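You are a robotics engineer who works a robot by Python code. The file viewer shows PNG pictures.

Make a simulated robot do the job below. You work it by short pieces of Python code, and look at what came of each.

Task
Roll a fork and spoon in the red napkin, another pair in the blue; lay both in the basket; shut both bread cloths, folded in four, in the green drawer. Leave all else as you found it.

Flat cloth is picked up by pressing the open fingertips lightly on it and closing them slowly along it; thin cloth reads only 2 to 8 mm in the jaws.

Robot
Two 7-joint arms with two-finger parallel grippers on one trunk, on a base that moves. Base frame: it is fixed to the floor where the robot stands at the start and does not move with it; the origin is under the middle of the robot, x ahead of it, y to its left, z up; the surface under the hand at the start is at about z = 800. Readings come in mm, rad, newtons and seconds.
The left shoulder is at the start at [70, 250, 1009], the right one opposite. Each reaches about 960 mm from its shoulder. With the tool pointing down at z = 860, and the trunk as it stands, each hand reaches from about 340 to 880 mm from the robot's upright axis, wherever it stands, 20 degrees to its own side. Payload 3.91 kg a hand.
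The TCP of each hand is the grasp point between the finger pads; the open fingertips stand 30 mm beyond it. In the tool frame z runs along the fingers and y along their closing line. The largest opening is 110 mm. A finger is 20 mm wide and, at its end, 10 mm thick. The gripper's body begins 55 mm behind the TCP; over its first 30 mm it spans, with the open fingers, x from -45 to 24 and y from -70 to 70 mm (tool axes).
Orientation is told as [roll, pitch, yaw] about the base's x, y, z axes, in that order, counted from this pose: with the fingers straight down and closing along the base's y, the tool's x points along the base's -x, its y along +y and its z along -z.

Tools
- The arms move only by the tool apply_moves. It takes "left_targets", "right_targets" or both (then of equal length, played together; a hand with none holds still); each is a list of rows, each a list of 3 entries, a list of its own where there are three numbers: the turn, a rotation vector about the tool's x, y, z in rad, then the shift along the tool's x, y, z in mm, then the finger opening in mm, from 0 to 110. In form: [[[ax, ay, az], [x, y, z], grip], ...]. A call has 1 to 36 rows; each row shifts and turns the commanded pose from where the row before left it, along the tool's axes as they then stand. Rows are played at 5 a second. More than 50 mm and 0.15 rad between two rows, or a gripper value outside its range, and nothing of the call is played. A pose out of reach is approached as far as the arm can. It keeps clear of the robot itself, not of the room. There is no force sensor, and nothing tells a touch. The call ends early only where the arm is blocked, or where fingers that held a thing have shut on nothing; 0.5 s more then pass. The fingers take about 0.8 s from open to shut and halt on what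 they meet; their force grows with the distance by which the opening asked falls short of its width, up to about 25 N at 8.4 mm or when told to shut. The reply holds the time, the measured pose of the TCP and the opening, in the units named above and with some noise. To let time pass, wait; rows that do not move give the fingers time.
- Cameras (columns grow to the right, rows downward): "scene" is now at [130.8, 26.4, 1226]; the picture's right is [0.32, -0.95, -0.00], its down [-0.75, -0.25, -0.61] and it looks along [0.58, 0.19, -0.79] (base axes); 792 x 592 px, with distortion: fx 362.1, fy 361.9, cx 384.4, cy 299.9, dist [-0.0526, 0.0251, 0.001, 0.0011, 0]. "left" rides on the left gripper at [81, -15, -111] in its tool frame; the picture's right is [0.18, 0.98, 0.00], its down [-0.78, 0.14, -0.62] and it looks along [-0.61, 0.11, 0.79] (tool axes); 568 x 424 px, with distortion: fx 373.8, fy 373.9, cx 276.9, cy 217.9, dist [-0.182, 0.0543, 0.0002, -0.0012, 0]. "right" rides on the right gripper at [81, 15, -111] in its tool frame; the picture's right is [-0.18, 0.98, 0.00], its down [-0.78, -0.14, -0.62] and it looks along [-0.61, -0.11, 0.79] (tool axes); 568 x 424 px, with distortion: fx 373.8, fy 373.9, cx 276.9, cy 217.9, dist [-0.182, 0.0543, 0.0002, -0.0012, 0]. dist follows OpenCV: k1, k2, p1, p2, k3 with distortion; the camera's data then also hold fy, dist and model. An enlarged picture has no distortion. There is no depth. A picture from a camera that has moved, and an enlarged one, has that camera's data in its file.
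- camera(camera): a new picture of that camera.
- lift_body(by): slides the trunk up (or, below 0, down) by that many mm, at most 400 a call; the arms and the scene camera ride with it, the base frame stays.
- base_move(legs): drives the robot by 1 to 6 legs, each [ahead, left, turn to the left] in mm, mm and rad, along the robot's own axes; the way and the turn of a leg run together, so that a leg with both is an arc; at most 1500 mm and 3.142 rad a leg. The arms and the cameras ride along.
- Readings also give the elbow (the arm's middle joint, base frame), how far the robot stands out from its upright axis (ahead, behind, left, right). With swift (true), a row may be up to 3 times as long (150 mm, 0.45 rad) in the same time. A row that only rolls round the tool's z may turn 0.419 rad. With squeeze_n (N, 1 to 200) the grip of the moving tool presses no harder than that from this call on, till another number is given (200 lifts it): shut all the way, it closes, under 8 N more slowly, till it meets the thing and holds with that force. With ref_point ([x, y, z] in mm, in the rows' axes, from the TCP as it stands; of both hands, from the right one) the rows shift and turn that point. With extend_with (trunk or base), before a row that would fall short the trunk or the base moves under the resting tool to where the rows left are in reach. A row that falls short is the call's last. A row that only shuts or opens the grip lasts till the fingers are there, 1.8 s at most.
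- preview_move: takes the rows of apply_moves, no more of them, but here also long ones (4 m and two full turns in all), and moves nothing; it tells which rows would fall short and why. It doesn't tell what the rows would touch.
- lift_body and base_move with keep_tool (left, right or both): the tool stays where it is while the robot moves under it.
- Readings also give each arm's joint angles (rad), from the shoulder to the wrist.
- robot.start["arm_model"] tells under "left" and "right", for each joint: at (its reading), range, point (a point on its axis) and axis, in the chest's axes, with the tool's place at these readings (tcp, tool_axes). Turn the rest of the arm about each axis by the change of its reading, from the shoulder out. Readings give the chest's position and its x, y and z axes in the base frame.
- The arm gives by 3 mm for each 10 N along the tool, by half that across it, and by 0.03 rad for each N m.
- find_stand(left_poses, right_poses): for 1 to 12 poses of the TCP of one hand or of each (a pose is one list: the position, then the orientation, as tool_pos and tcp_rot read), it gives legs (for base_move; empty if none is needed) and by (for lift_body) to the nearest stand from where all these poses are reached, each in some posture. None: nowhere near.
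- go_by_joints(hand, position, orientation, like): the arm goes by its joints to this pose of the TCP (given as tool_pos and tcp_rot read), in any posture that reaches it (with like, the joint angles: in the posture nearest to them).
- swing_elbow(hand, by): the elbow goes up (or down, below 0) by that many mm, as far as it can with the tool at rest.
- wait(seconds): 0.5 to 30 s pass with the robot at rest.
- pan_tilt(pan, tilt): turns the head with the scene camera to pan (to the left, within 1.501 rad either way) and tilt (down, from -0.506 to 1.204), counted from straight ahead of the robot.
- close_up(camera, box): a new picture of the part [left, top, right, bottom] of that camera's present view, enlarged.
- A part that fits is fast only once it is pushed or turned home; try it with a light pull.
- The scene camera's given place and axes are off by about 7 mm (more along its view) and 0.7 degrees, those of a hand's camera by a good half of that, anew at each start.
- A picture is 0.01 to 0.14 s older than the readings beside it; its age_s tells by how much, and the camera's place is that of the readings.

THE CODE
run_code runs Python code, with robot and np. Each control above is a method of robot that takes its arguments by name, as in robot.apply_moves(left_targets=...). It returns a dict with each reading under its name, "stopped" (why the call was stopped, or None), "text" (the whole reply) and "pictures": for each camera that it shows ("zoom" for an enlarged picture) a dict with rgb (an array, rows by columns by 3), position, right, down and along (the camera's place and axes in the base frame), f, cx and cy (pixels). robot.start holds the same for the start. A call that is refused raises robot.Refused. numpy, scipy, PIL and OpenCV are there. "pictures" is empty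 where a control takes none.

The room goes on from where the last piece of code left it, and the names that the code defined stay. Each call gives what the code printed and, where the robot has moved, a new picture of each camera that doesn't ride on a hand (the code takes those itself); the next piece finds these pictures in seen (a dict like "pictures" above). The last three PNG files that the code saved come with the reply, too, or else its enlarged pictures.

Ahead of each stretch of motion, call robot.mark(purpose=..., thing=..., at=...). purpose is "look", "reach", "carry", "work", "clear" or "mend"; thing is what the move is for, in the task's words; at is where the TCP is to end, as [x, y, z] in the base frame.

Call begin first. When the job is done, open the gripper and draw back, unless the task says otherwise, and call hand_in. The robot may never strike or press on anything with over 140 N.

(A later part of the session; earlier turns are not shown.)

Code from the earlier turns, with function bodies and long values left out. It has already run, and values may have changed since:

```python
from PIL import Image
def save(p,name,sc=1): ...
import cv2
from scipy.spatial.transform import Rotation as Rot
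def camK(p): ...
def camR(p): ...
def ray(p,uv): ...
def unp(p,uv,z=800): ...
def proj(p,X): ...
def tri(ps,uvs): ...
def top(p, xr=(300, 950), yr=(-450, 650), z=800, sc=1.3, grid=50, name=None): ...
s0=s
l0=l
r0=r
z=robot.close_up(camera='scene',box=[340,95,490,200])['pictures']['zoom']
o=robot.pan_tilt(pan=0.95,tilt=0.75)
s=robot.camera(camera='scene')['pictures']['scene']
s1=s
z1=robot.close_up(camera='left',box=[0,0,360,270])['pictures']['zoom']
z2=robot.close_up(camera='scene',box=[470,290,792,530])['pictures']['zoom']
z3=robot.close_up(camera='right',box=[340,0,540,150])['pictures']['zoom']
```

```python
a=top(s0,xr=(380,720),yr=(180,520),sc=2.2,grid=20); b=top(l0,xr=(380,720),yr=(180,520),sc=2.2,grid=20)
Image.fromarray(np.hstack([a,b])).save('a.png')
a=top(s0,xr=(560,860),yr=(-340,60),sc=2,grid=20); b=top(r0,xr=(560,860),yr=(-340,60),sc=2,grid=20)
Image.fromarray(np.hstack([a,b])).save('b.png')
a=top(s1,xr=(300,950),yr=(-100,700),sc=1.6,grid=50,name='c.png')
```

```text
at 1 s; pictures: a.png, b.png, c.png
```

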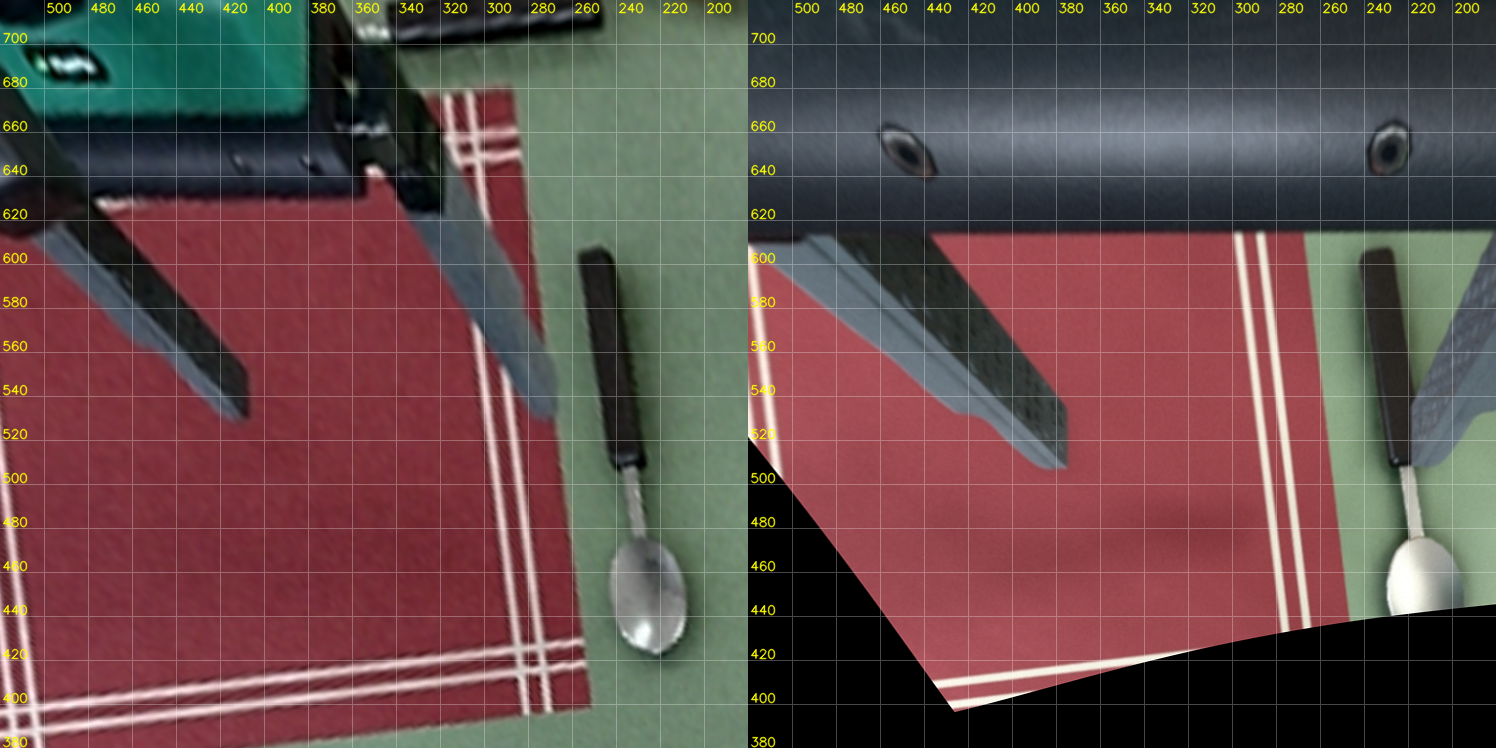

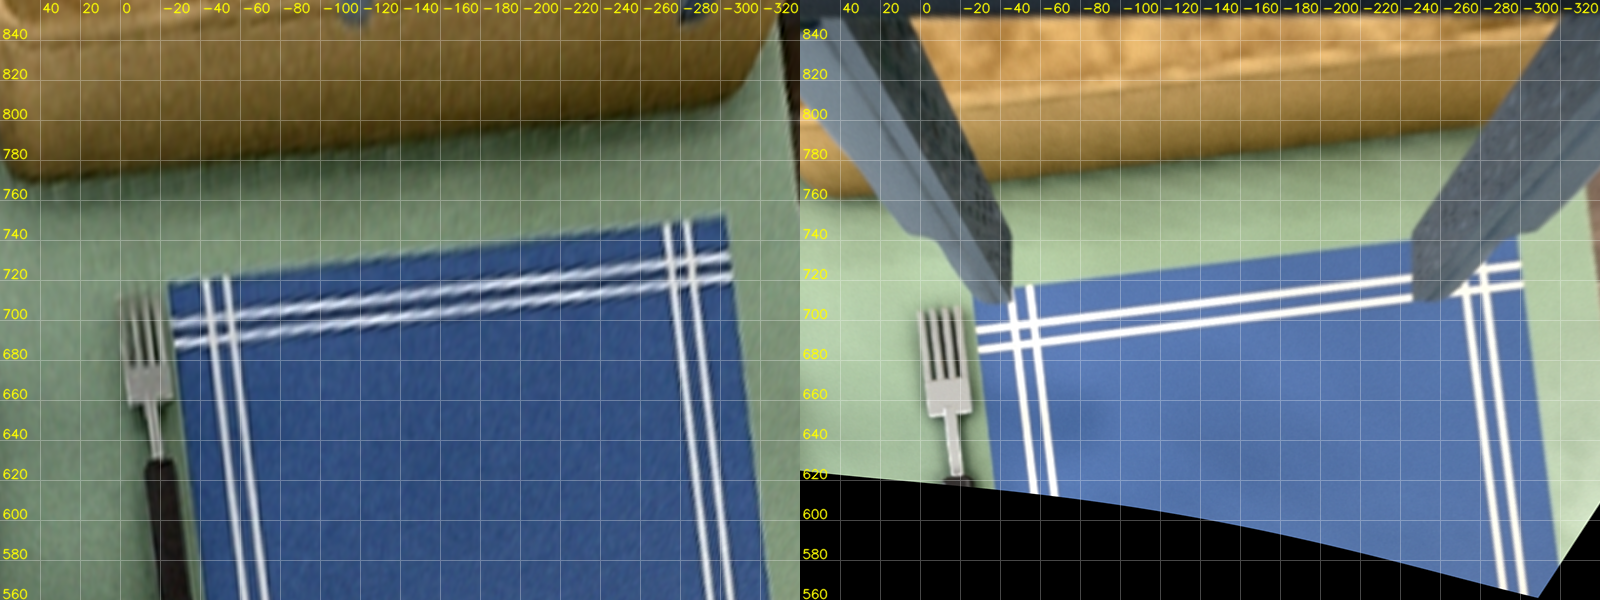

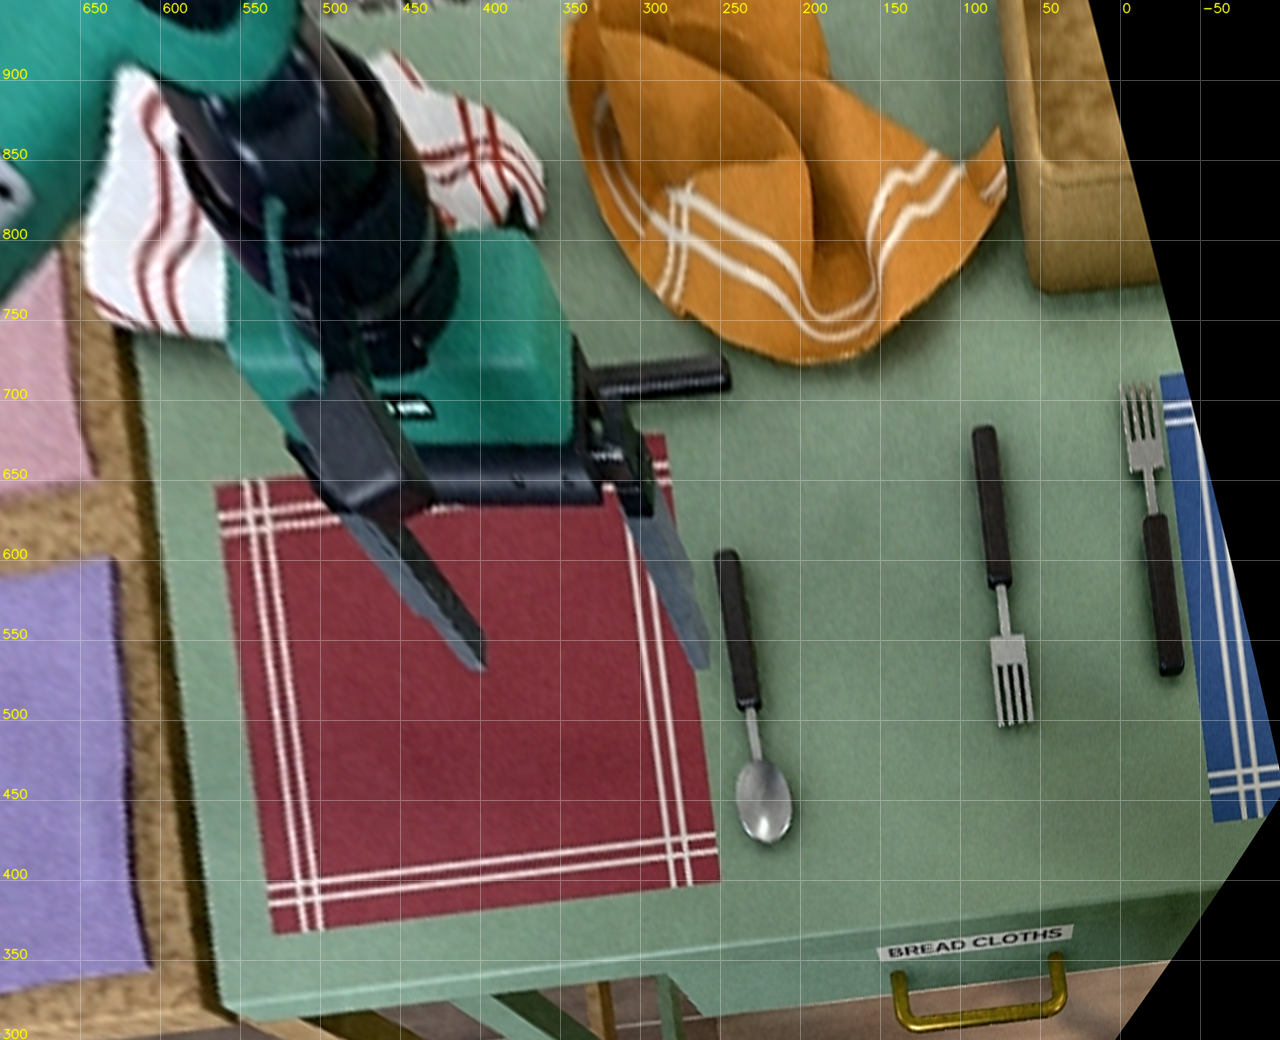

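```python
R0=np.diag([-1.,1,-1])
def Rm(rpy): return Rot.from_euler('xyz',rpy).as_matrix()@R0
def rpy_of(R): return Rot.from_matrix(R@R0).as_euler('xyz')
st=robot.start
def pose(o,h): return np.array(o[h+'_tool_pos'],float),Rm(o[h+'_tcp_rot'])
for h,p in (('left',l0),('right',r0)):
    P,R=pose(st,h)
    print(h,'cam in tool',R.T@(p['position']-P),(camR(p)@R).round(3))
    for sx in(10,-10):
        for sy in (55,-55):
            X=P+R@np.array([sx,sy,30.]);print(sx,sy,(proj(p,X)*2+0.5).round(1),'scene',(proj(s0,X)*2+.5).round(1),(proj(s1,X)*2+.5).round(1))
def crop(p,box,sc,pts=None,name=None):
    im=Image.fromarray(p['rgb']).crop(box).resize(((box[2]-box[0])*sc,(box[3]-box[1])*sc),Image.BICUBIC)
    a=np.array(im)
    if pts is not None:
        for uv in proj(p,np.array(pts).reshape(-1,3)):
            cv2.drawMarker(a,(int((uv[0]-box[0]+.5)*sc),int((uv[1]-box[1]+.5)*sc)),(255,255,0),cv2.MARKER_CROSS,9,1)
    if name: Image.fromarray(a).save(name)
    return a
def tips(o,h):
    P,R=pose(o,h);w=o[h+'_width']/2
    return [P+R@np.array([sx,sy,30.]) for sx in (10,-10) for sy in (w,-w)]
crop(l0,(80,100,480,260),4,tips(st,'left'),'a.png')
crop(r0,(100,100,500,260),4,tips(st,'right'),'b.png')
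a=crop(s0,(220,180,360,260),6,tips(st,'left'));b=crop(s0,(550,140,690,220),6,tips(st,'right'))
Image.fromarray(np.hstack([a,b])).save('c.png')
```

```text
left cam in tool [  81.03858787  -13.90149156 -110.5623164 ] [[ 0.178  0.984  0.   ]
 [-0.775  0.14  -0.616]
 [-0.606  0.109  0.788]]
10 55 [803.7 337.5] scene [522.4 449.9] [951.3 572.7]
10 -55 [296.9 255.6] scene [651.3 480.3] [1062.1  654.5]
-10 55 [773.1 409.4] scene [535.3 434. ] [968.4 563.3]
-10 -55 [298.3 337.9] scene [662.  463.1] [1079.2  642.7]
right cam in tool [  80.94512871   15.12226377 -109.20830224] [[-0.178  0.984  0.   ]
 [-0.775 -0.14  -0.617]
 [-0.607 -0.11   0.787]]
10 55 [807.5 258.2] scene [1139.   367.6] [1881.9  825.1]
10 -55 [297.8 340.2] scene [1299.9  398.3] [-1999.5 -1999.5]
-10 55 [806.4 340.8] scene [1139.1  352.7] [1889.6  803.7]
-10 -55 [329.2 412.3] scene [1296.4  382.2] [-1999.5 -1999.5]
at 1 s; pictures: a.png, b.png, c.png
```

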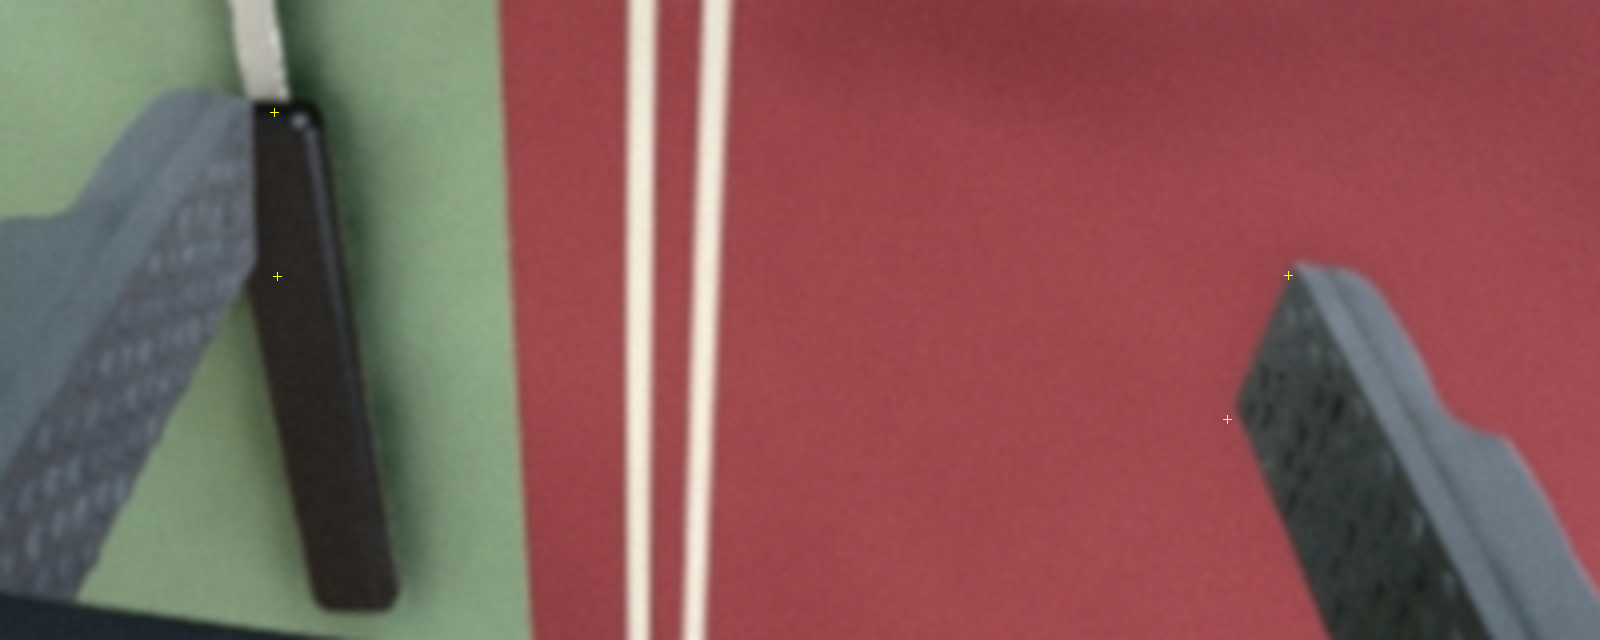

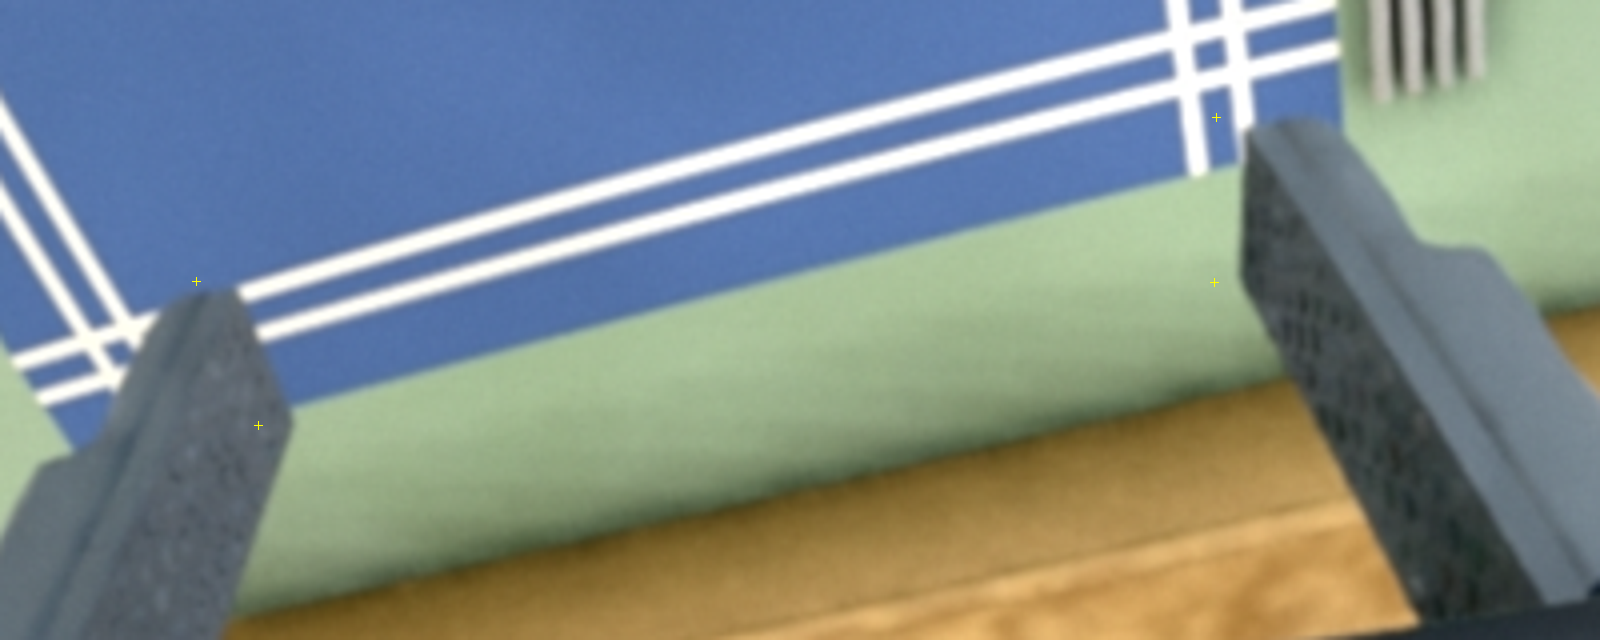

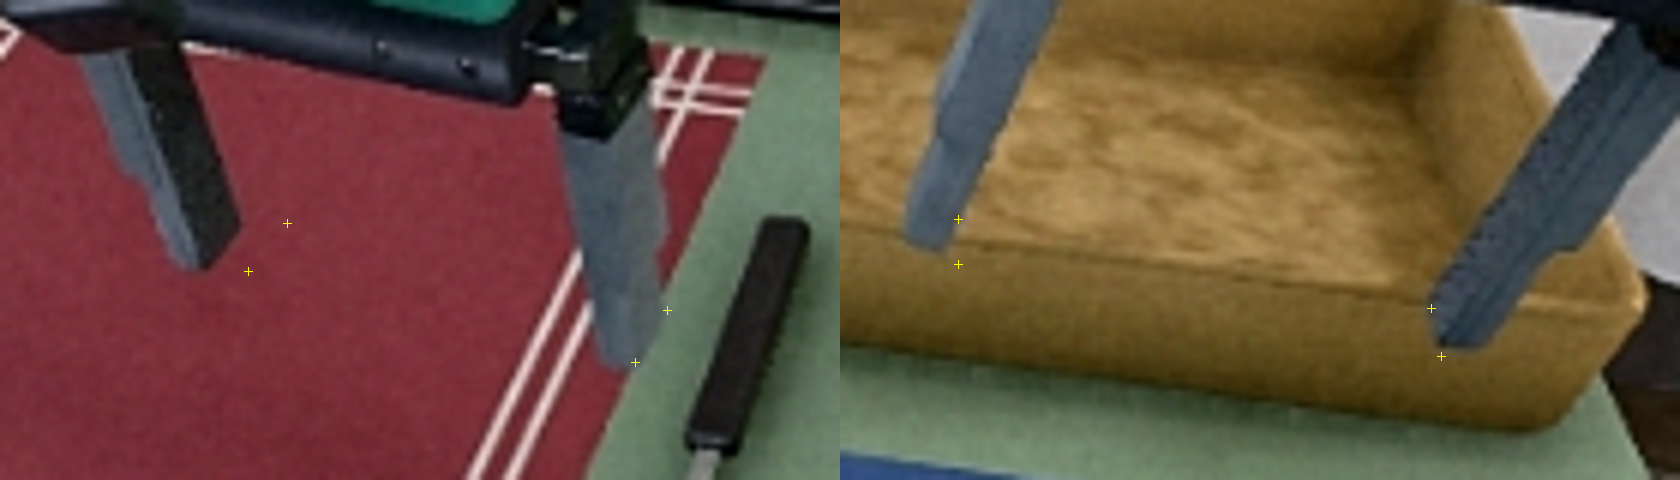

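```python
from scipy.optimize import least_squares
HC={}
obs={'left':[(404,165),(142.5,123.75),(388.5,200.75),(143.5,165)],'right':[(411,131.5),(158.5,171.5),(409.75,168.25),(173.25,204)]}
def adj(p,x):
    q=dict(p);R=camR(p)
    q['position']=np.array(p['position'])+R.T@x[:3]
    Rn=Rot.from_rotvec(x[3:6]).as_matrix()@R
    q['right'],q['down'],q['along']=Rn
    return q
for h,p in (('left',l0),('right',r0)):
    R=Rm(st[h+'_tcp_rot'])
    cpos=np.array([81,-15 if h=='left' else 15,-111.])
    q=dict(p);q['position']=cpos;q['right'],q['down'],q['along']=camR(p)@R
    X=np.array([[sx,sy,30.] for sx in (9.3,-9.3) for sy in (55,-55)])
    f=lambda x: np.r_[((proj(adj(q,x),X)-np.array(obs[h]))/0.8).ravel(),x[:3]/np.array([2,2,3.5]),x[3:]/0.005]
    sol=least_squares(f,np.zeros(6));HC[h]=sol.x;print(h,sol.x.round(4),f(sol.x)[:8].round(1))
HC['scene']=np.zeros(6)
def cam(c): return adj(robot.camera(camera=c)['pictures'][c],HC[c])
def zoom(c,box): return adj(robot.close_up(camera=c,box=[int(b) for b in box])['pictures']['zoom'],HC[c])
l0c=adj(l0,HC['left']);r0c=adj(r0,HC['right'])
a=top(l0c,xr=(380,720),yr=(180,520),sc=2.2,grid=20); b=top(r0c,xr=(560,900),yr=(-320,20),sc=2.2,grid=20)
Image.fromarray(np.hstack([a,b])).save('a.png')
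print(robot.preview_move(left_targets=[[[0,0,0],[0,0,10],60]]))
help(robot.apply_moves)
```

```text
left [ 1.3462e+00  7.1470e-01  5.5973e+00  4.0000e-04 -1.4000e-03 -3.5000e-03] [-0.5  0.9 -0.   0.7  0.5 -0.5  0.1 -1.2]
right [-3.0886e+00 -8.5670e-01 -3.7970e-01  1.0000e-04  3.4000e-03 -2.0000e-04] [-0.4 -0.7  0.4 -0.5  0.1  0.7 -0.5  0.4]
{'stopped': None, 'text': 'every row is in reach', 'every row is in reach': '', 'pictures': {}}
Help on function call in module __main__:

call(**given)
at 1 s; pictures: scene, a.png
```

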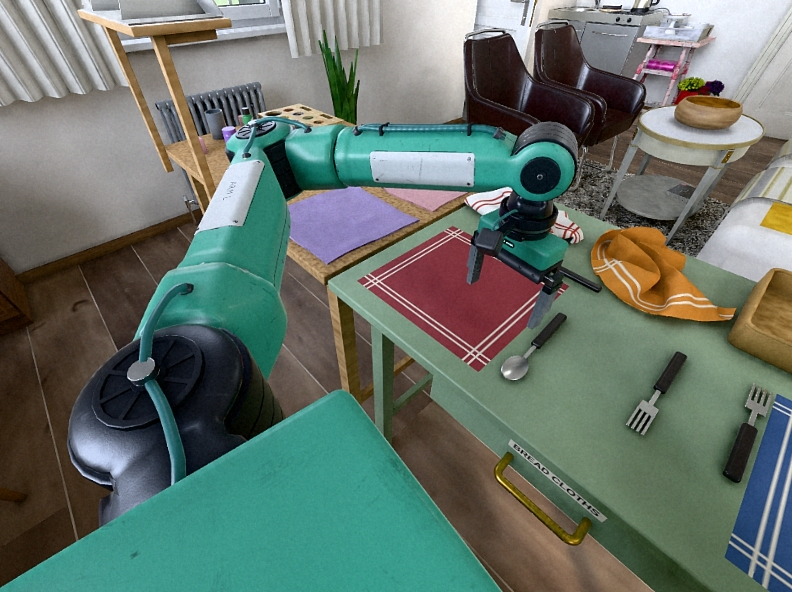

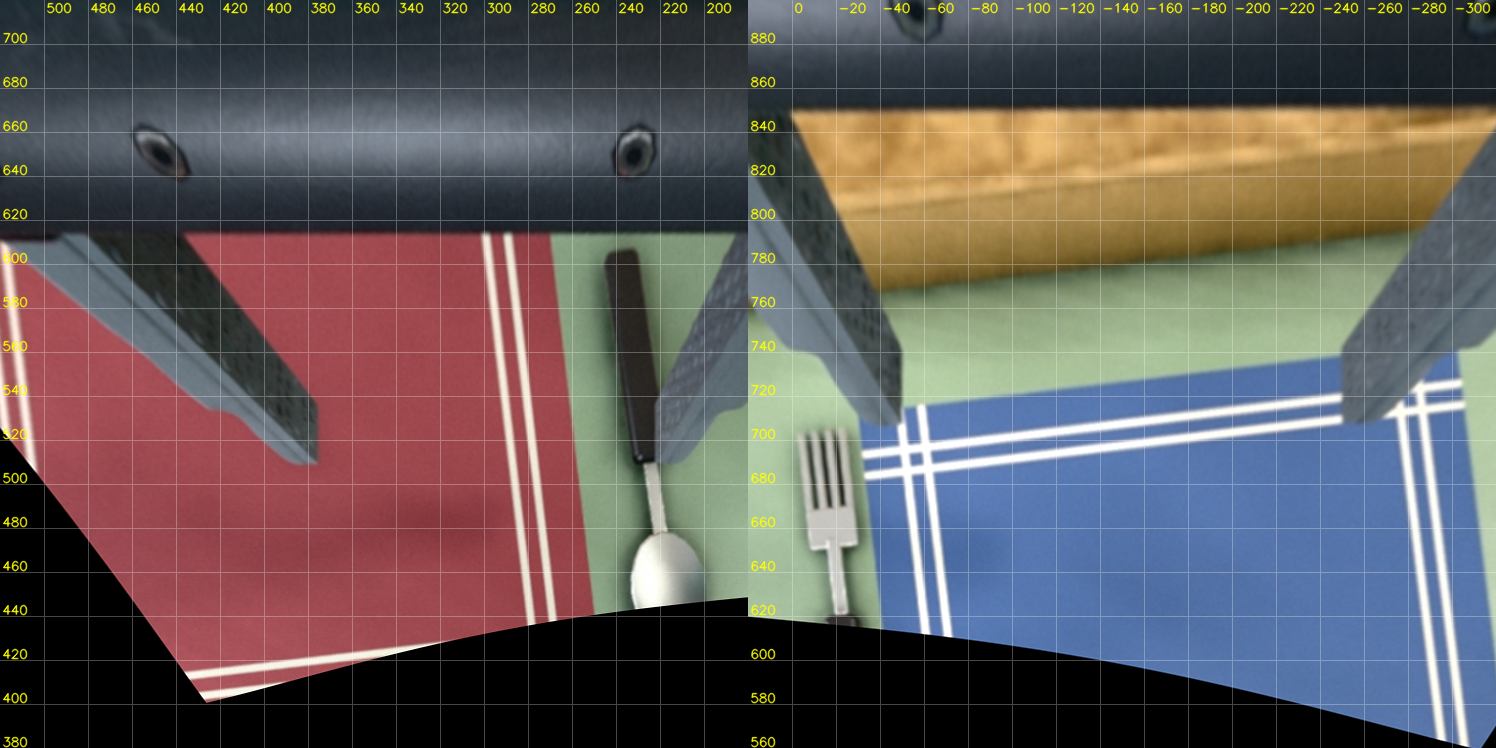

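```python
from scipy.interpolate import PchipInterpolator
from scipy.spatial.transform import Slerp
TH=0.117; OT=np.array([370.5,84.6,800.])
RT=Rot.from_euler('z',TH).as_matrix()
def T2B(p): return np.array(p,float)@RT.T+OT
def B2T(p): return (np.array(p,float)-OT)@RT
# scene correction (camera frame)
HC['scene']=np.r_[camR(s0)@np.array([-2,-7.,0]),0,0,0]
def topT(p,ur=(-50,600),vr=(-500,520),h=0,sc=1.5,grid=50,name=None):
    q=dict(p);q['position']=B2T(p['position'])
    for k in('right','down','along'): q[k]=np.array(p[k])@RT
    return top(q,xr=ur,yr=vr,z=h,sc=sc,grid=grid,name=name)
def unT(p,uv,h=0): return B2T(unp(p,uv,800+h))
def ori(yaw=0,lean_u=0,lean_v=0):
    # table frame, degrees. lean_u>0: fingers point towards +u ; lean_v>0: fingers point towards +v
    return RT@Rot.from_euler('y',-lean_u,degrees=True).as_matrix()@Rot.from_euler('x',lean_v,degrees=True).as_matrix()@Rot.from_euler('z',yaw,degrees=True).as_matrix()@R0
CMD={};LAST={'o':o}
def sync(o,hs=('left','right')):
    for h in hs:
        P,R=pose(o,h);CMD[h]=[P,R,CMD[h][2] if h in CMD else 110.]
sync(o)
def tipT(h,o=None):
    P,R=(CMD[h][0],CMD[h][1]) if o is None else pose(o,h)
    return B2T(P+30*R[:,2])
def W(p,R=None,g=None,n=None): return dict(p=None if p is None else np.array(p,float),R=R,g=g,n=n)
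def path(h,wps,v=42,w=0.13,smooth=True,start=None):
    P,R,g=CMD[h] if start is None else start
    ps=[B2T(P+30*R[:,2])];Rs=[R];gs=[g];ts=[0]
    for q in wps:
        p=ps[-1] if q['p'] is None else q['p'];Rn=Rs[-1] if q['R'] is None else q['R'];gn=gs[-1] if q['g'] is None else q['g']
        ang=np.linalg.norm(Rot.from_matrix(Rs[-1].T@Rn).as_rotvec())
        n=q['n'] or max(1,int(np.ceil(max(np.linalg.norm(p-ps[-1])/v,ang/w)-1e-6)))
        ps.append(p);Rs.append(Rn);gs.append(gn);ts.append(ts[-1]+n)
    t=np.arange(1,ts[-1]+1);ps=np.array(ps)
    lin=np.array([np.interp(t,ts,ps[:,i]) for i in range(3)]).T
    pp=lin
    if smooth and len(ts)>2:
        pc=PchipInterpolator(ts,ps)(t)
        for a in (1,.7,.4,0):
            pp=a*pc+(1-a)*lin
            if np.linalg.norm(np.diff(np.vstack([ps[:1],pp]),axis=0),axis=1).max()<47: break
    RR=Slerp(ts,Rot.from_matrix(np.array(Rs)))(t).as_matrix();gg=np.interp(t,ts,gs)
    return [[T2B(pp[i])-30*RR[i][:,2],RR[i],gg[i]] for i in range(len(t))]
def rows(h,pl,start=None):
    P,R,g=CMD[h] if start is None else start;out=[]
    for Pn,Rn,gn in pl:
        out.append([Rot.from_matrix(R.T@Rn).as_rotvec().tolist(),(R.T@(Pn-P)).tolist(),float(np.clip(gn,0,110))]);P,R=Pn,Rn
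    return out
def report(o,hs=('left','right')):
    for h in hs:
        P,R=pose(o,h)
        print(h,'tip',tipT(h,o).round(1),'err',(tipT(h,o)-tipT(h)).round(1),'rerr',Rot.from_matrix(R@CMD[h][1].T).as_rotvec().round(3),'w',o[h+'_width'],'q',np.round(o[h+'_joint angles'],2).tolist())
    print('t',o['time_s'],'stopped',o['stopped'])
def play(L=None,R=None,preview=False,quiet=False,**kw):
    pls={h:list(p) for h,p in (('left',L),('right',R)) if p is not None}
    n=max(len(p) for p in pls.values())
    for h in pls: pls[h]+= [pls[h][-1]]*(n-len(pls[h]))
    if preview:
        k=max(1,int(np.ceil(n/36)));idx=list(range(n-1,-1,-k))[::-1]
        mx={h:(round(max(np.linalg.norm(r[1]) for r in rows(h,pls[h])),1),round(max(np.linalg.norm(r[0]) for r in rows(h,pls[h])),3)) for h in pls}
        o=robot.preview_move(**{h+'_targets':rows(h,[pls[h][i] for i in idx]) for h in pls});print(n,'rows',mx,o['text']);return o
    for i in range(0,n,36):
        o=robot.apply_moves(**{h+'_targets':rows(h,pls[h][i:i+36]) for h in pls},**kw)
        for h in pls: CMD[h]=list(pls[h][i:i+36][-1])
        LAST['o']=o
        if o['stopped']:
            print('STOPPED',o['text']);report(o,pls.keys());sync(o,pls.keys());raise RuntimeError('stopped')
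    if not quiet: report(o,pls.keys())
    return o
def mark(purpose,thing,tip): robot.mark(purpose=purpose,thing=thing,at=[float(round(x,1)) for x in T2B(tip)+np.array([0,0,30])])
s0c=adj(s0,HC['scene']);s1c=adj(s1,HC['scene'])
topT(s0c,name='a.png')
topT(s0c,ur=(20,420),vr=(-200,340),h=8,sc=2.8,grid=20,name='b.png')
print(tipT('left'),tipT('right'),B2T([0,0,0]))
```

```text
[145.07285255 192.59186342  54.600735  ] [ 258.25840809 -256.54153981  117.60012   ] [-377.84263695  -40.77194748 -800.        ]
at 1 s; pictures: a.png, b.png
```

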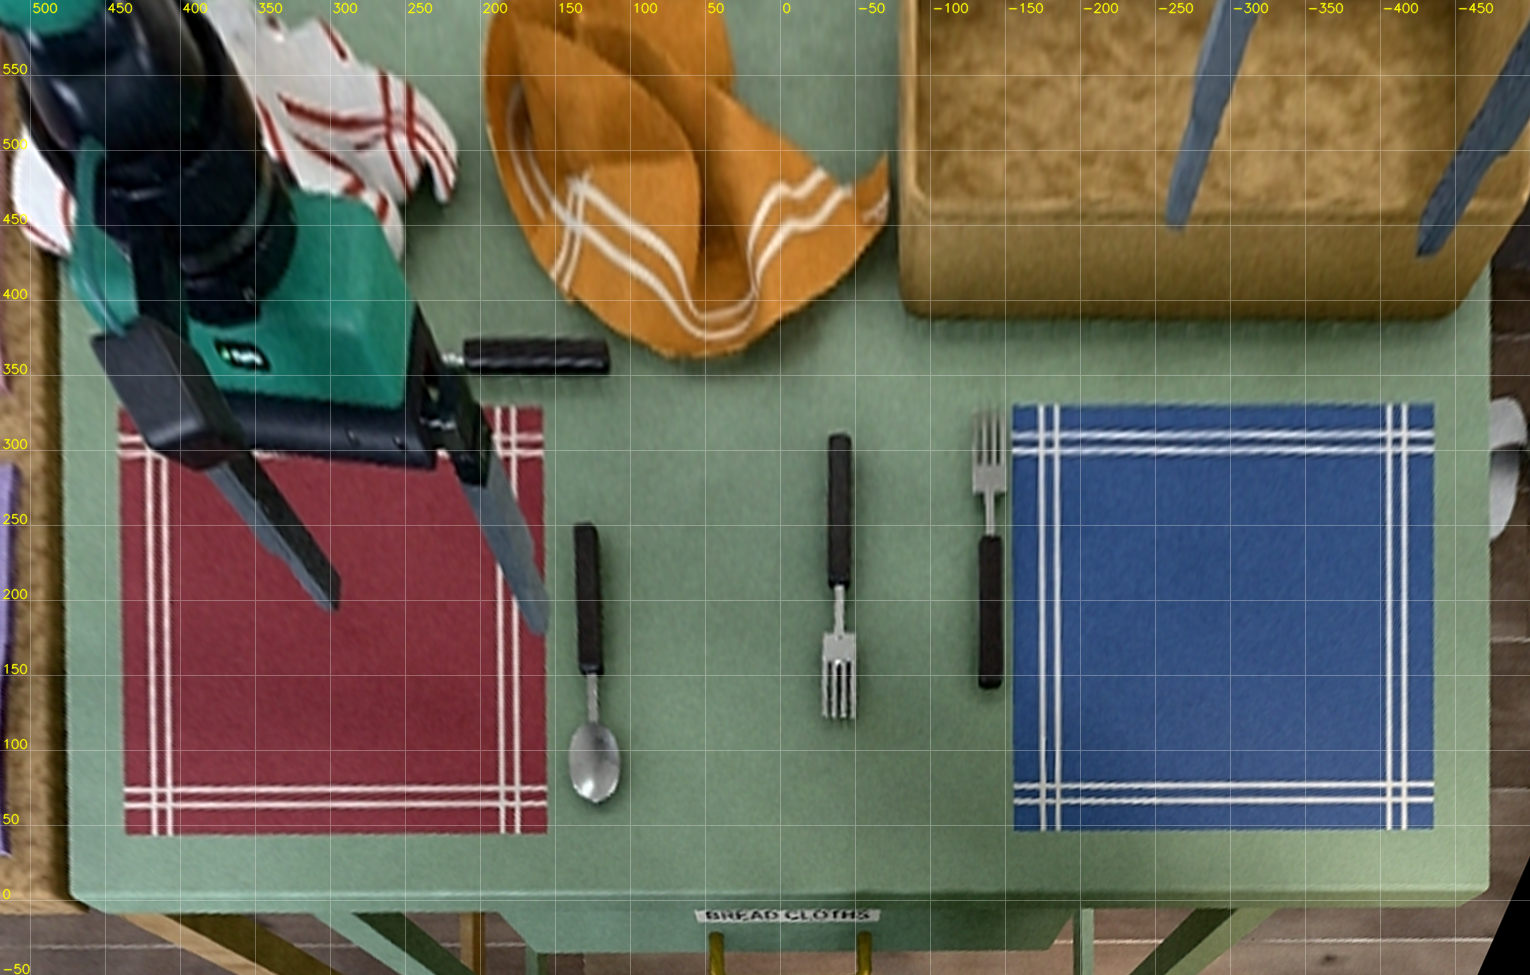

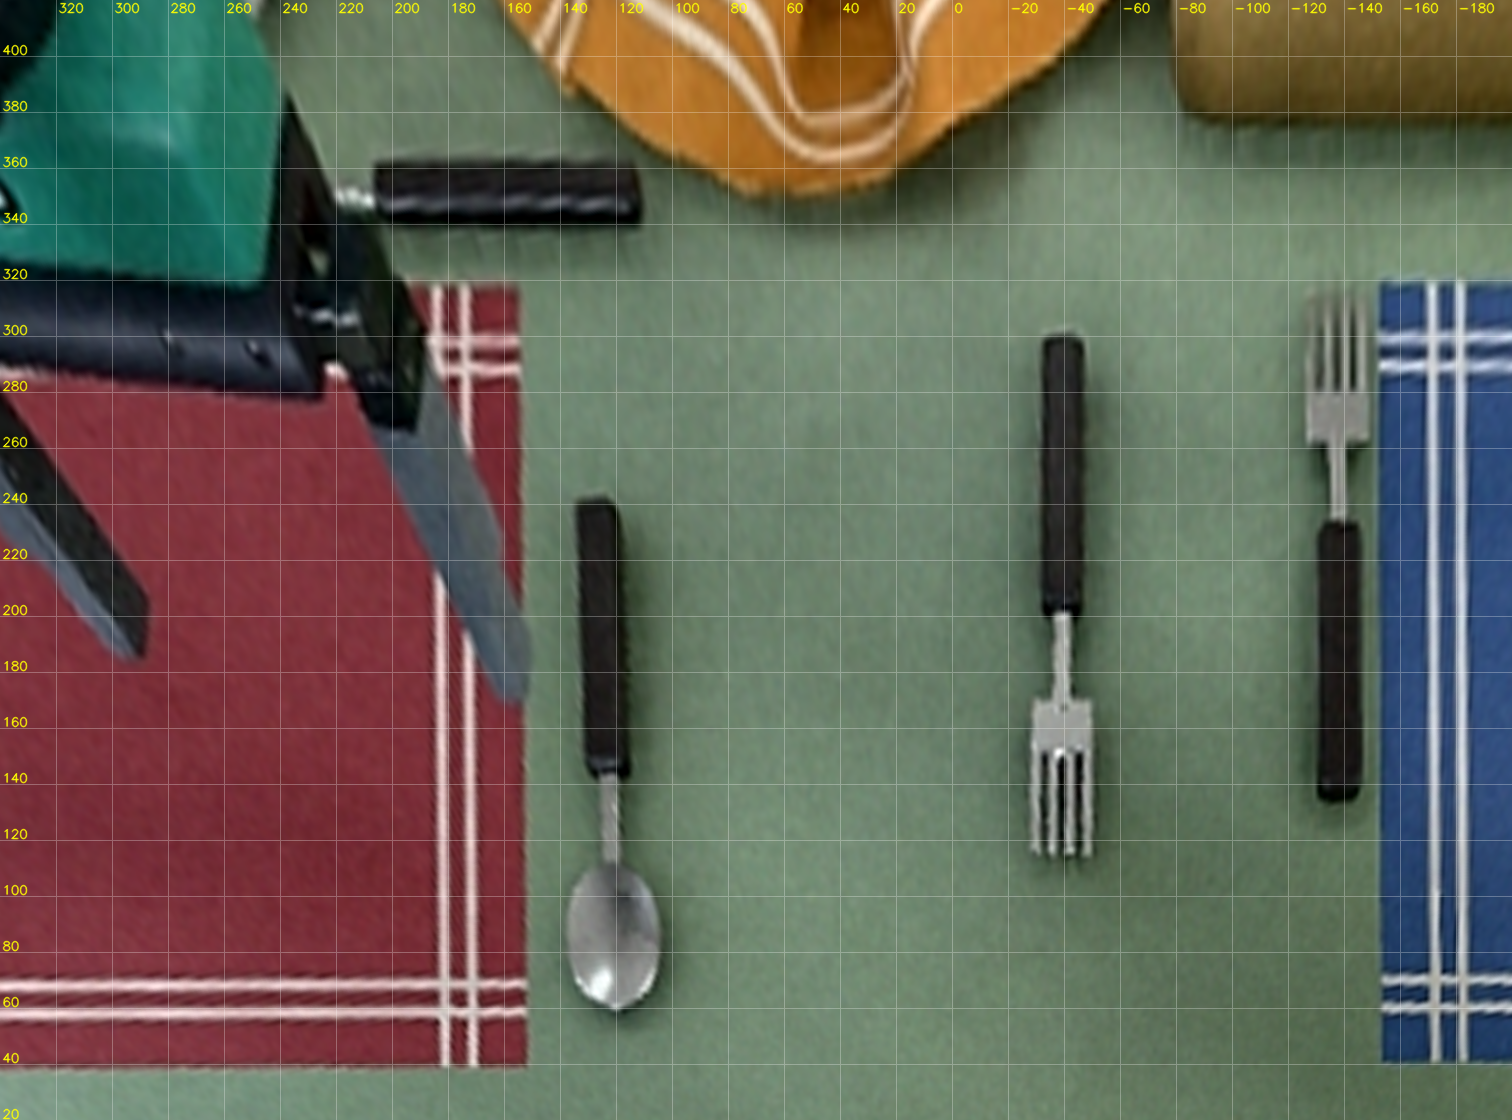

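```python
mark('reach','fork',[224,-39,2])
robot.pan_tilt(pan=0.22,tilt=0.95)
L=path('left',[W([224,-39,40],ori(0),42)])
play(L)
l=cam('left');s=cam('scene')
a=topT(l,ur=(120,340),vr=(-180,60),h=9,sc=4,grid=10,name='a.png')
topT(s,name='b.png')
```

```text
left tip [223.3 -40.   40.2] err [-0.7 -1.   0.2] rerr [ 0.003 -0.005 -0.006] w 42.2 q [1.63, 0.45, -1.51, 1.64, 1.62, -1.66, 1.31]
t 5.0 stopped None
at 5 s; pictures: scene, a.png, b.png
```

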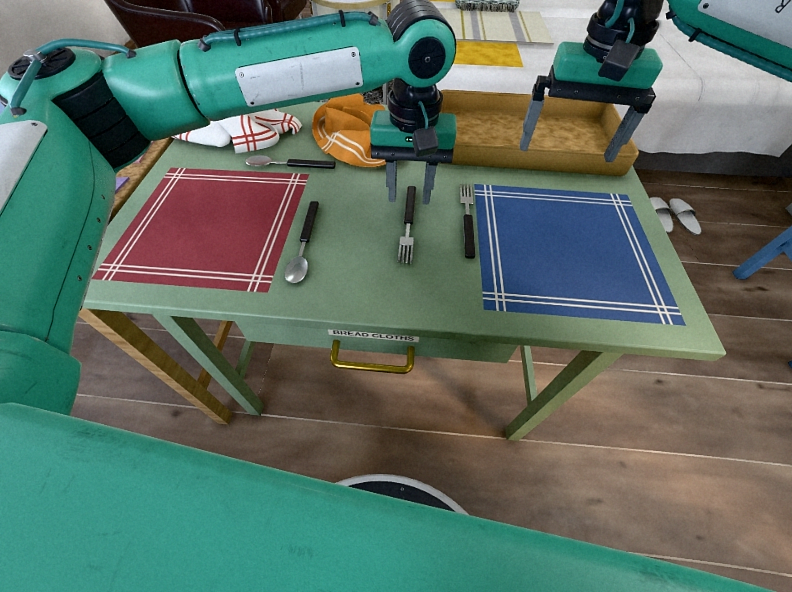

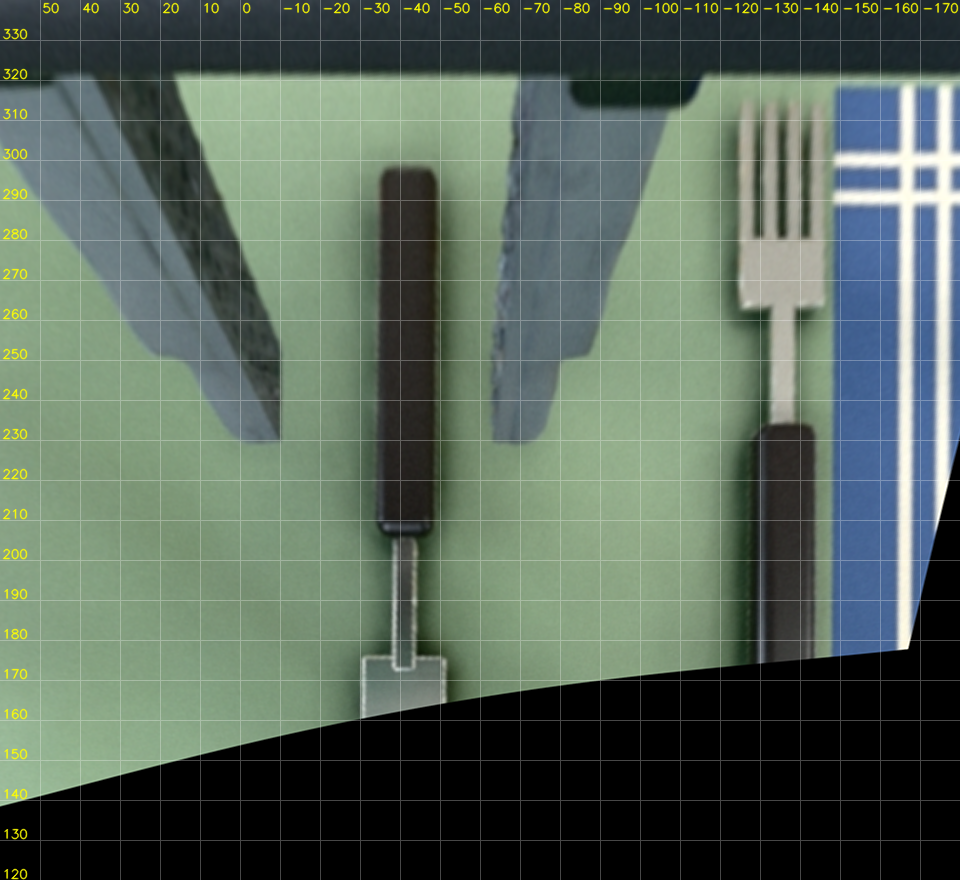

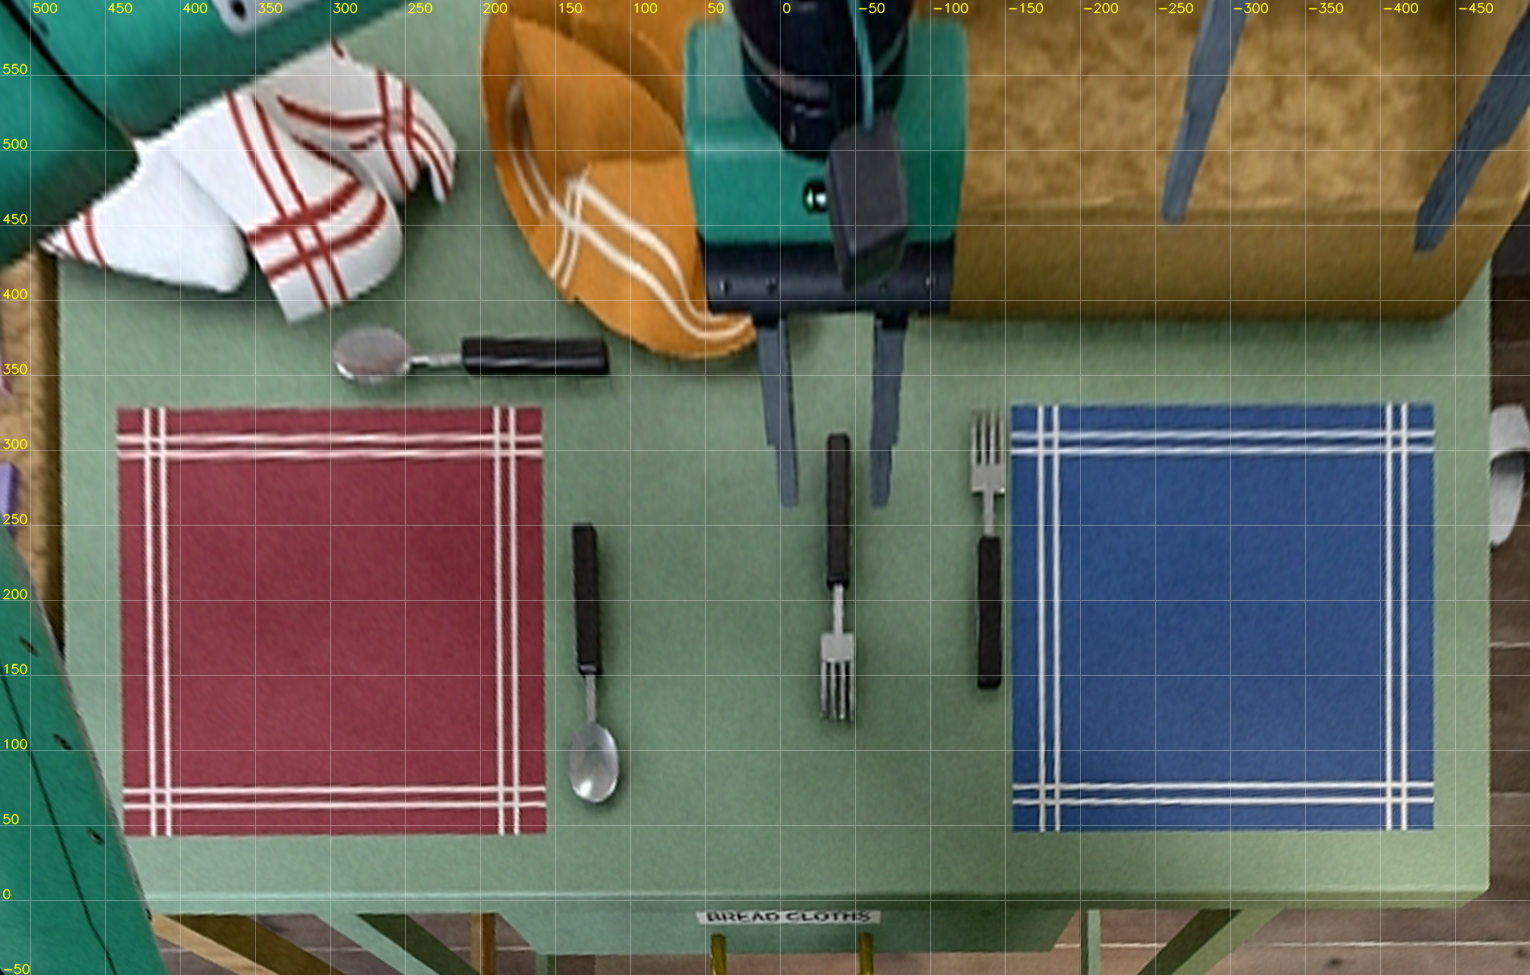

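```python
lA=l
L=path('left',[W([225,-40.5,12],None,36,2),W([225,-40.5,1.5],None,34,2)])
play(L)
lB=cam('left')
a=topT(lA,ur=(180,330),vr=(-170,0),h=0,sc=4,grid=10);b=topT(lB,ur=(180,330),vr=(-170,0),h=0,sc=4,grid=10)
Image.fromarray(np.hstack([a,b])).save('a.png');save(lB,'b.png',2)
```

```text
left tip [223.9 -41.6   2.2] err [-1.1 -1.1  0.7] rerr [ 0.002 -0.002  0.003] w 33.3 q [1.59, 0.45, -1.55, 1.65, 1.58, -1.6, 1.32]
t 6.3 stopped None
at 6 s; pictures: scene, a.png, b.png
```

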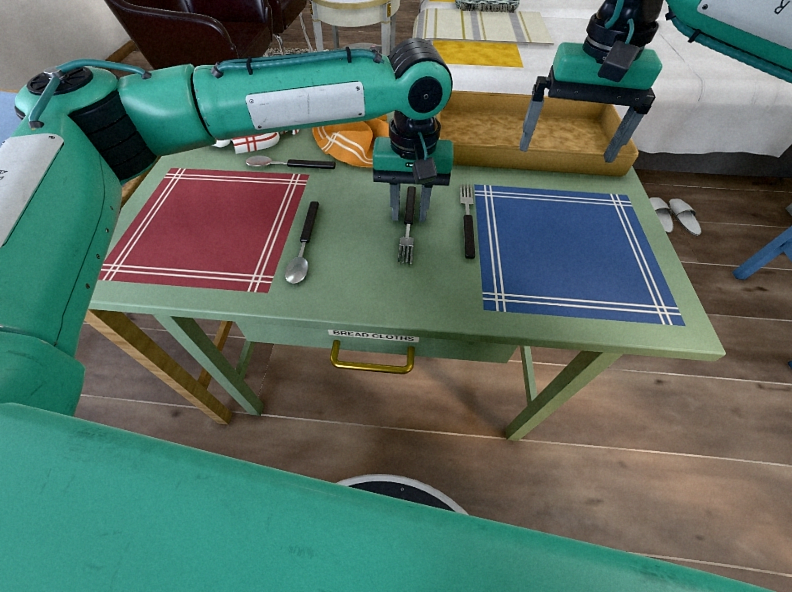

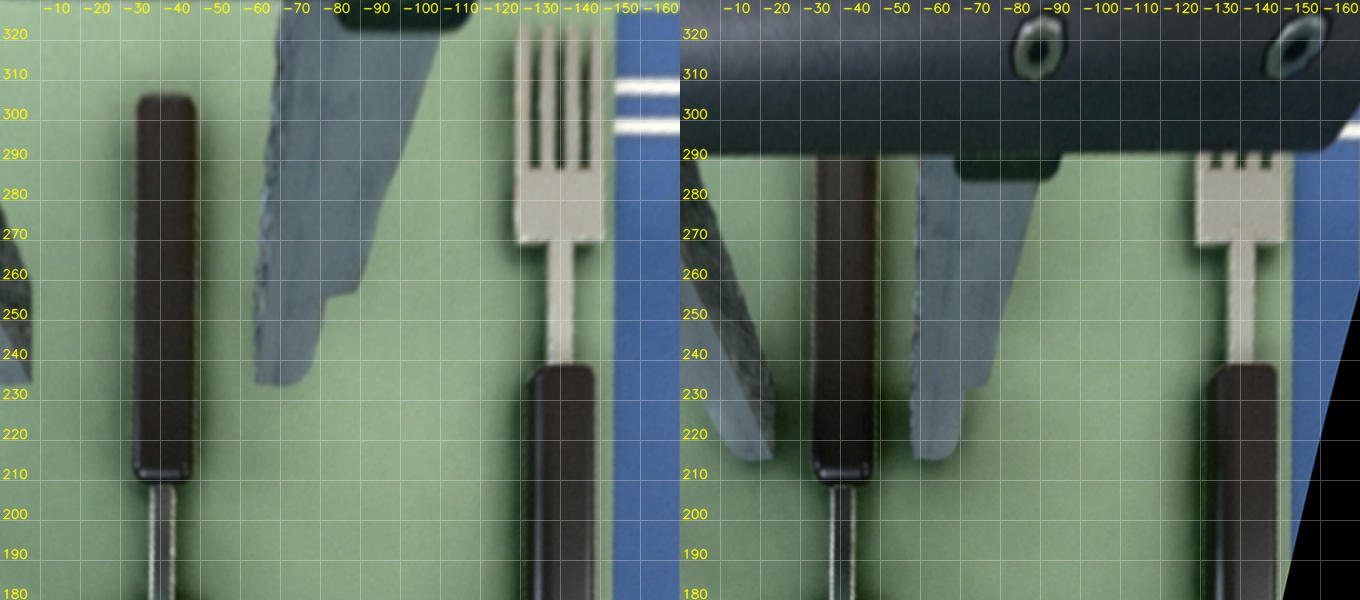

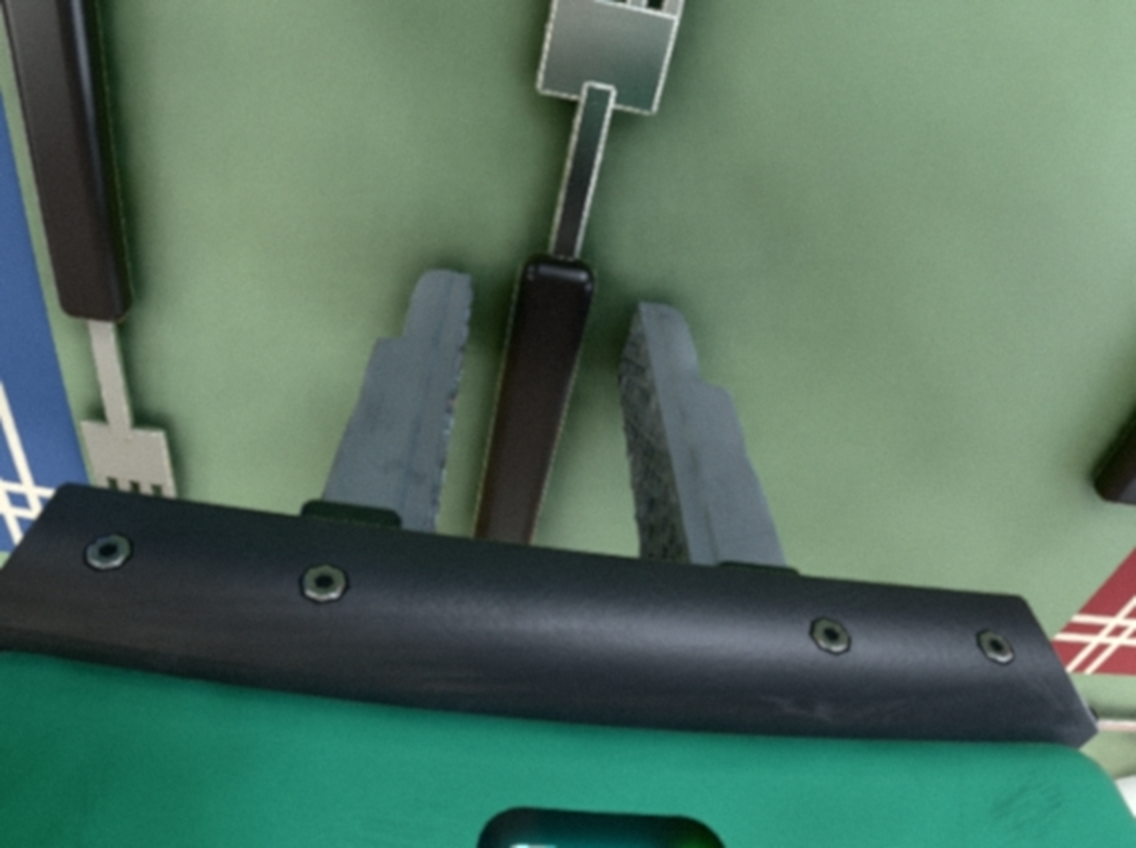

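```python
def avg(n=4):
    os_=[robot.camera(camera='scene') for _ in range(n)]
    return os_
o1=robot.camera(camera='left');print(o1.keys())
L=path('left',[W([225,-40,-1.5],None,34,1)])
o=play(L)
print(o['text'])
```

```text
dict_keys(['stopped', 'text', 'taken', 'pictures'])
left tip [223.8 -40.9  -0.6] err [-1.2 -0.9  0.9] rerr [ 0.002 -0.002  0.003] w 33.3 q [1.58, 0.45, -1.55, 1.65, 1.58, -1.59, 1.32]
t 6.8 stopped None
time_s: 6.8
left_tool_pos: [597.5, 70.0, 829.4]
left_tcp_rot: [0.002, -0.002, 0.12]
left_width: 33.3
left_joint angles: [1.585, 0.452, -1.553, 1.649, 1.578, -1.592, 1.318]
left_elbow: [438.9, 406.9, 1014.0]
right_tool_pos: [656.9, -140.8, 947.1]
right_tcp_rot: [0.002, 0.002, 0.005]
right_width: 110.1
right_joint angles: [1.794, 0.504, -1.571, 1.435, -1.391, 1.702, -2.204]
right_elbow: [420.8, -426.0, 1087.9]
left joints allow a turn about the tool's z of: [4.189, -1.571]
trunk travel left (down, up): [-444.0, 496.0]
robot x, y, heading: [-1.3, -1.6, 0.007]
stands out: [710.0, 290.0, 480.0, 500.0]
chest position: [4.6, -0.3, 1008.0]
chest axes: [[1.0, 0.0, -0.0047], [0.0, 1.0, 0.0001], [0.0047, -0.0001, 1.0]]
head pan, tilt: [0.218, 0.949]
at 7 s; pictures: scene
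```

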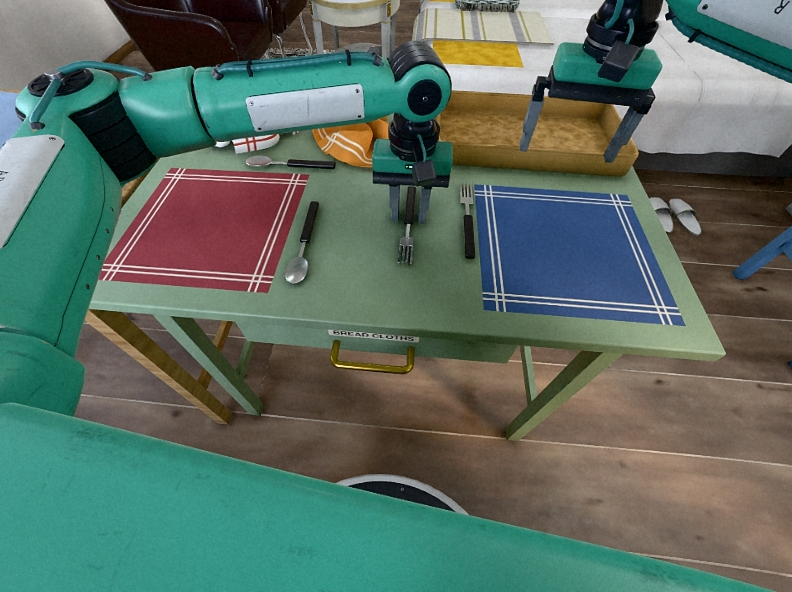

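```python
o=play(path('left',[W([225,-40,-4.5],None,34,1)]))
```

```text
left tip [224.3 -40.6  -0.9] err [-0.7 -0.6  3.6] rerr [ 0.002 -0.005  0.004] w 33.3 q [1.58, 0.45, -1.55, 1.65, 1.57, -1.59, 1.31]
t 7.3 stopped None
at 7 s; pictures: scene
```

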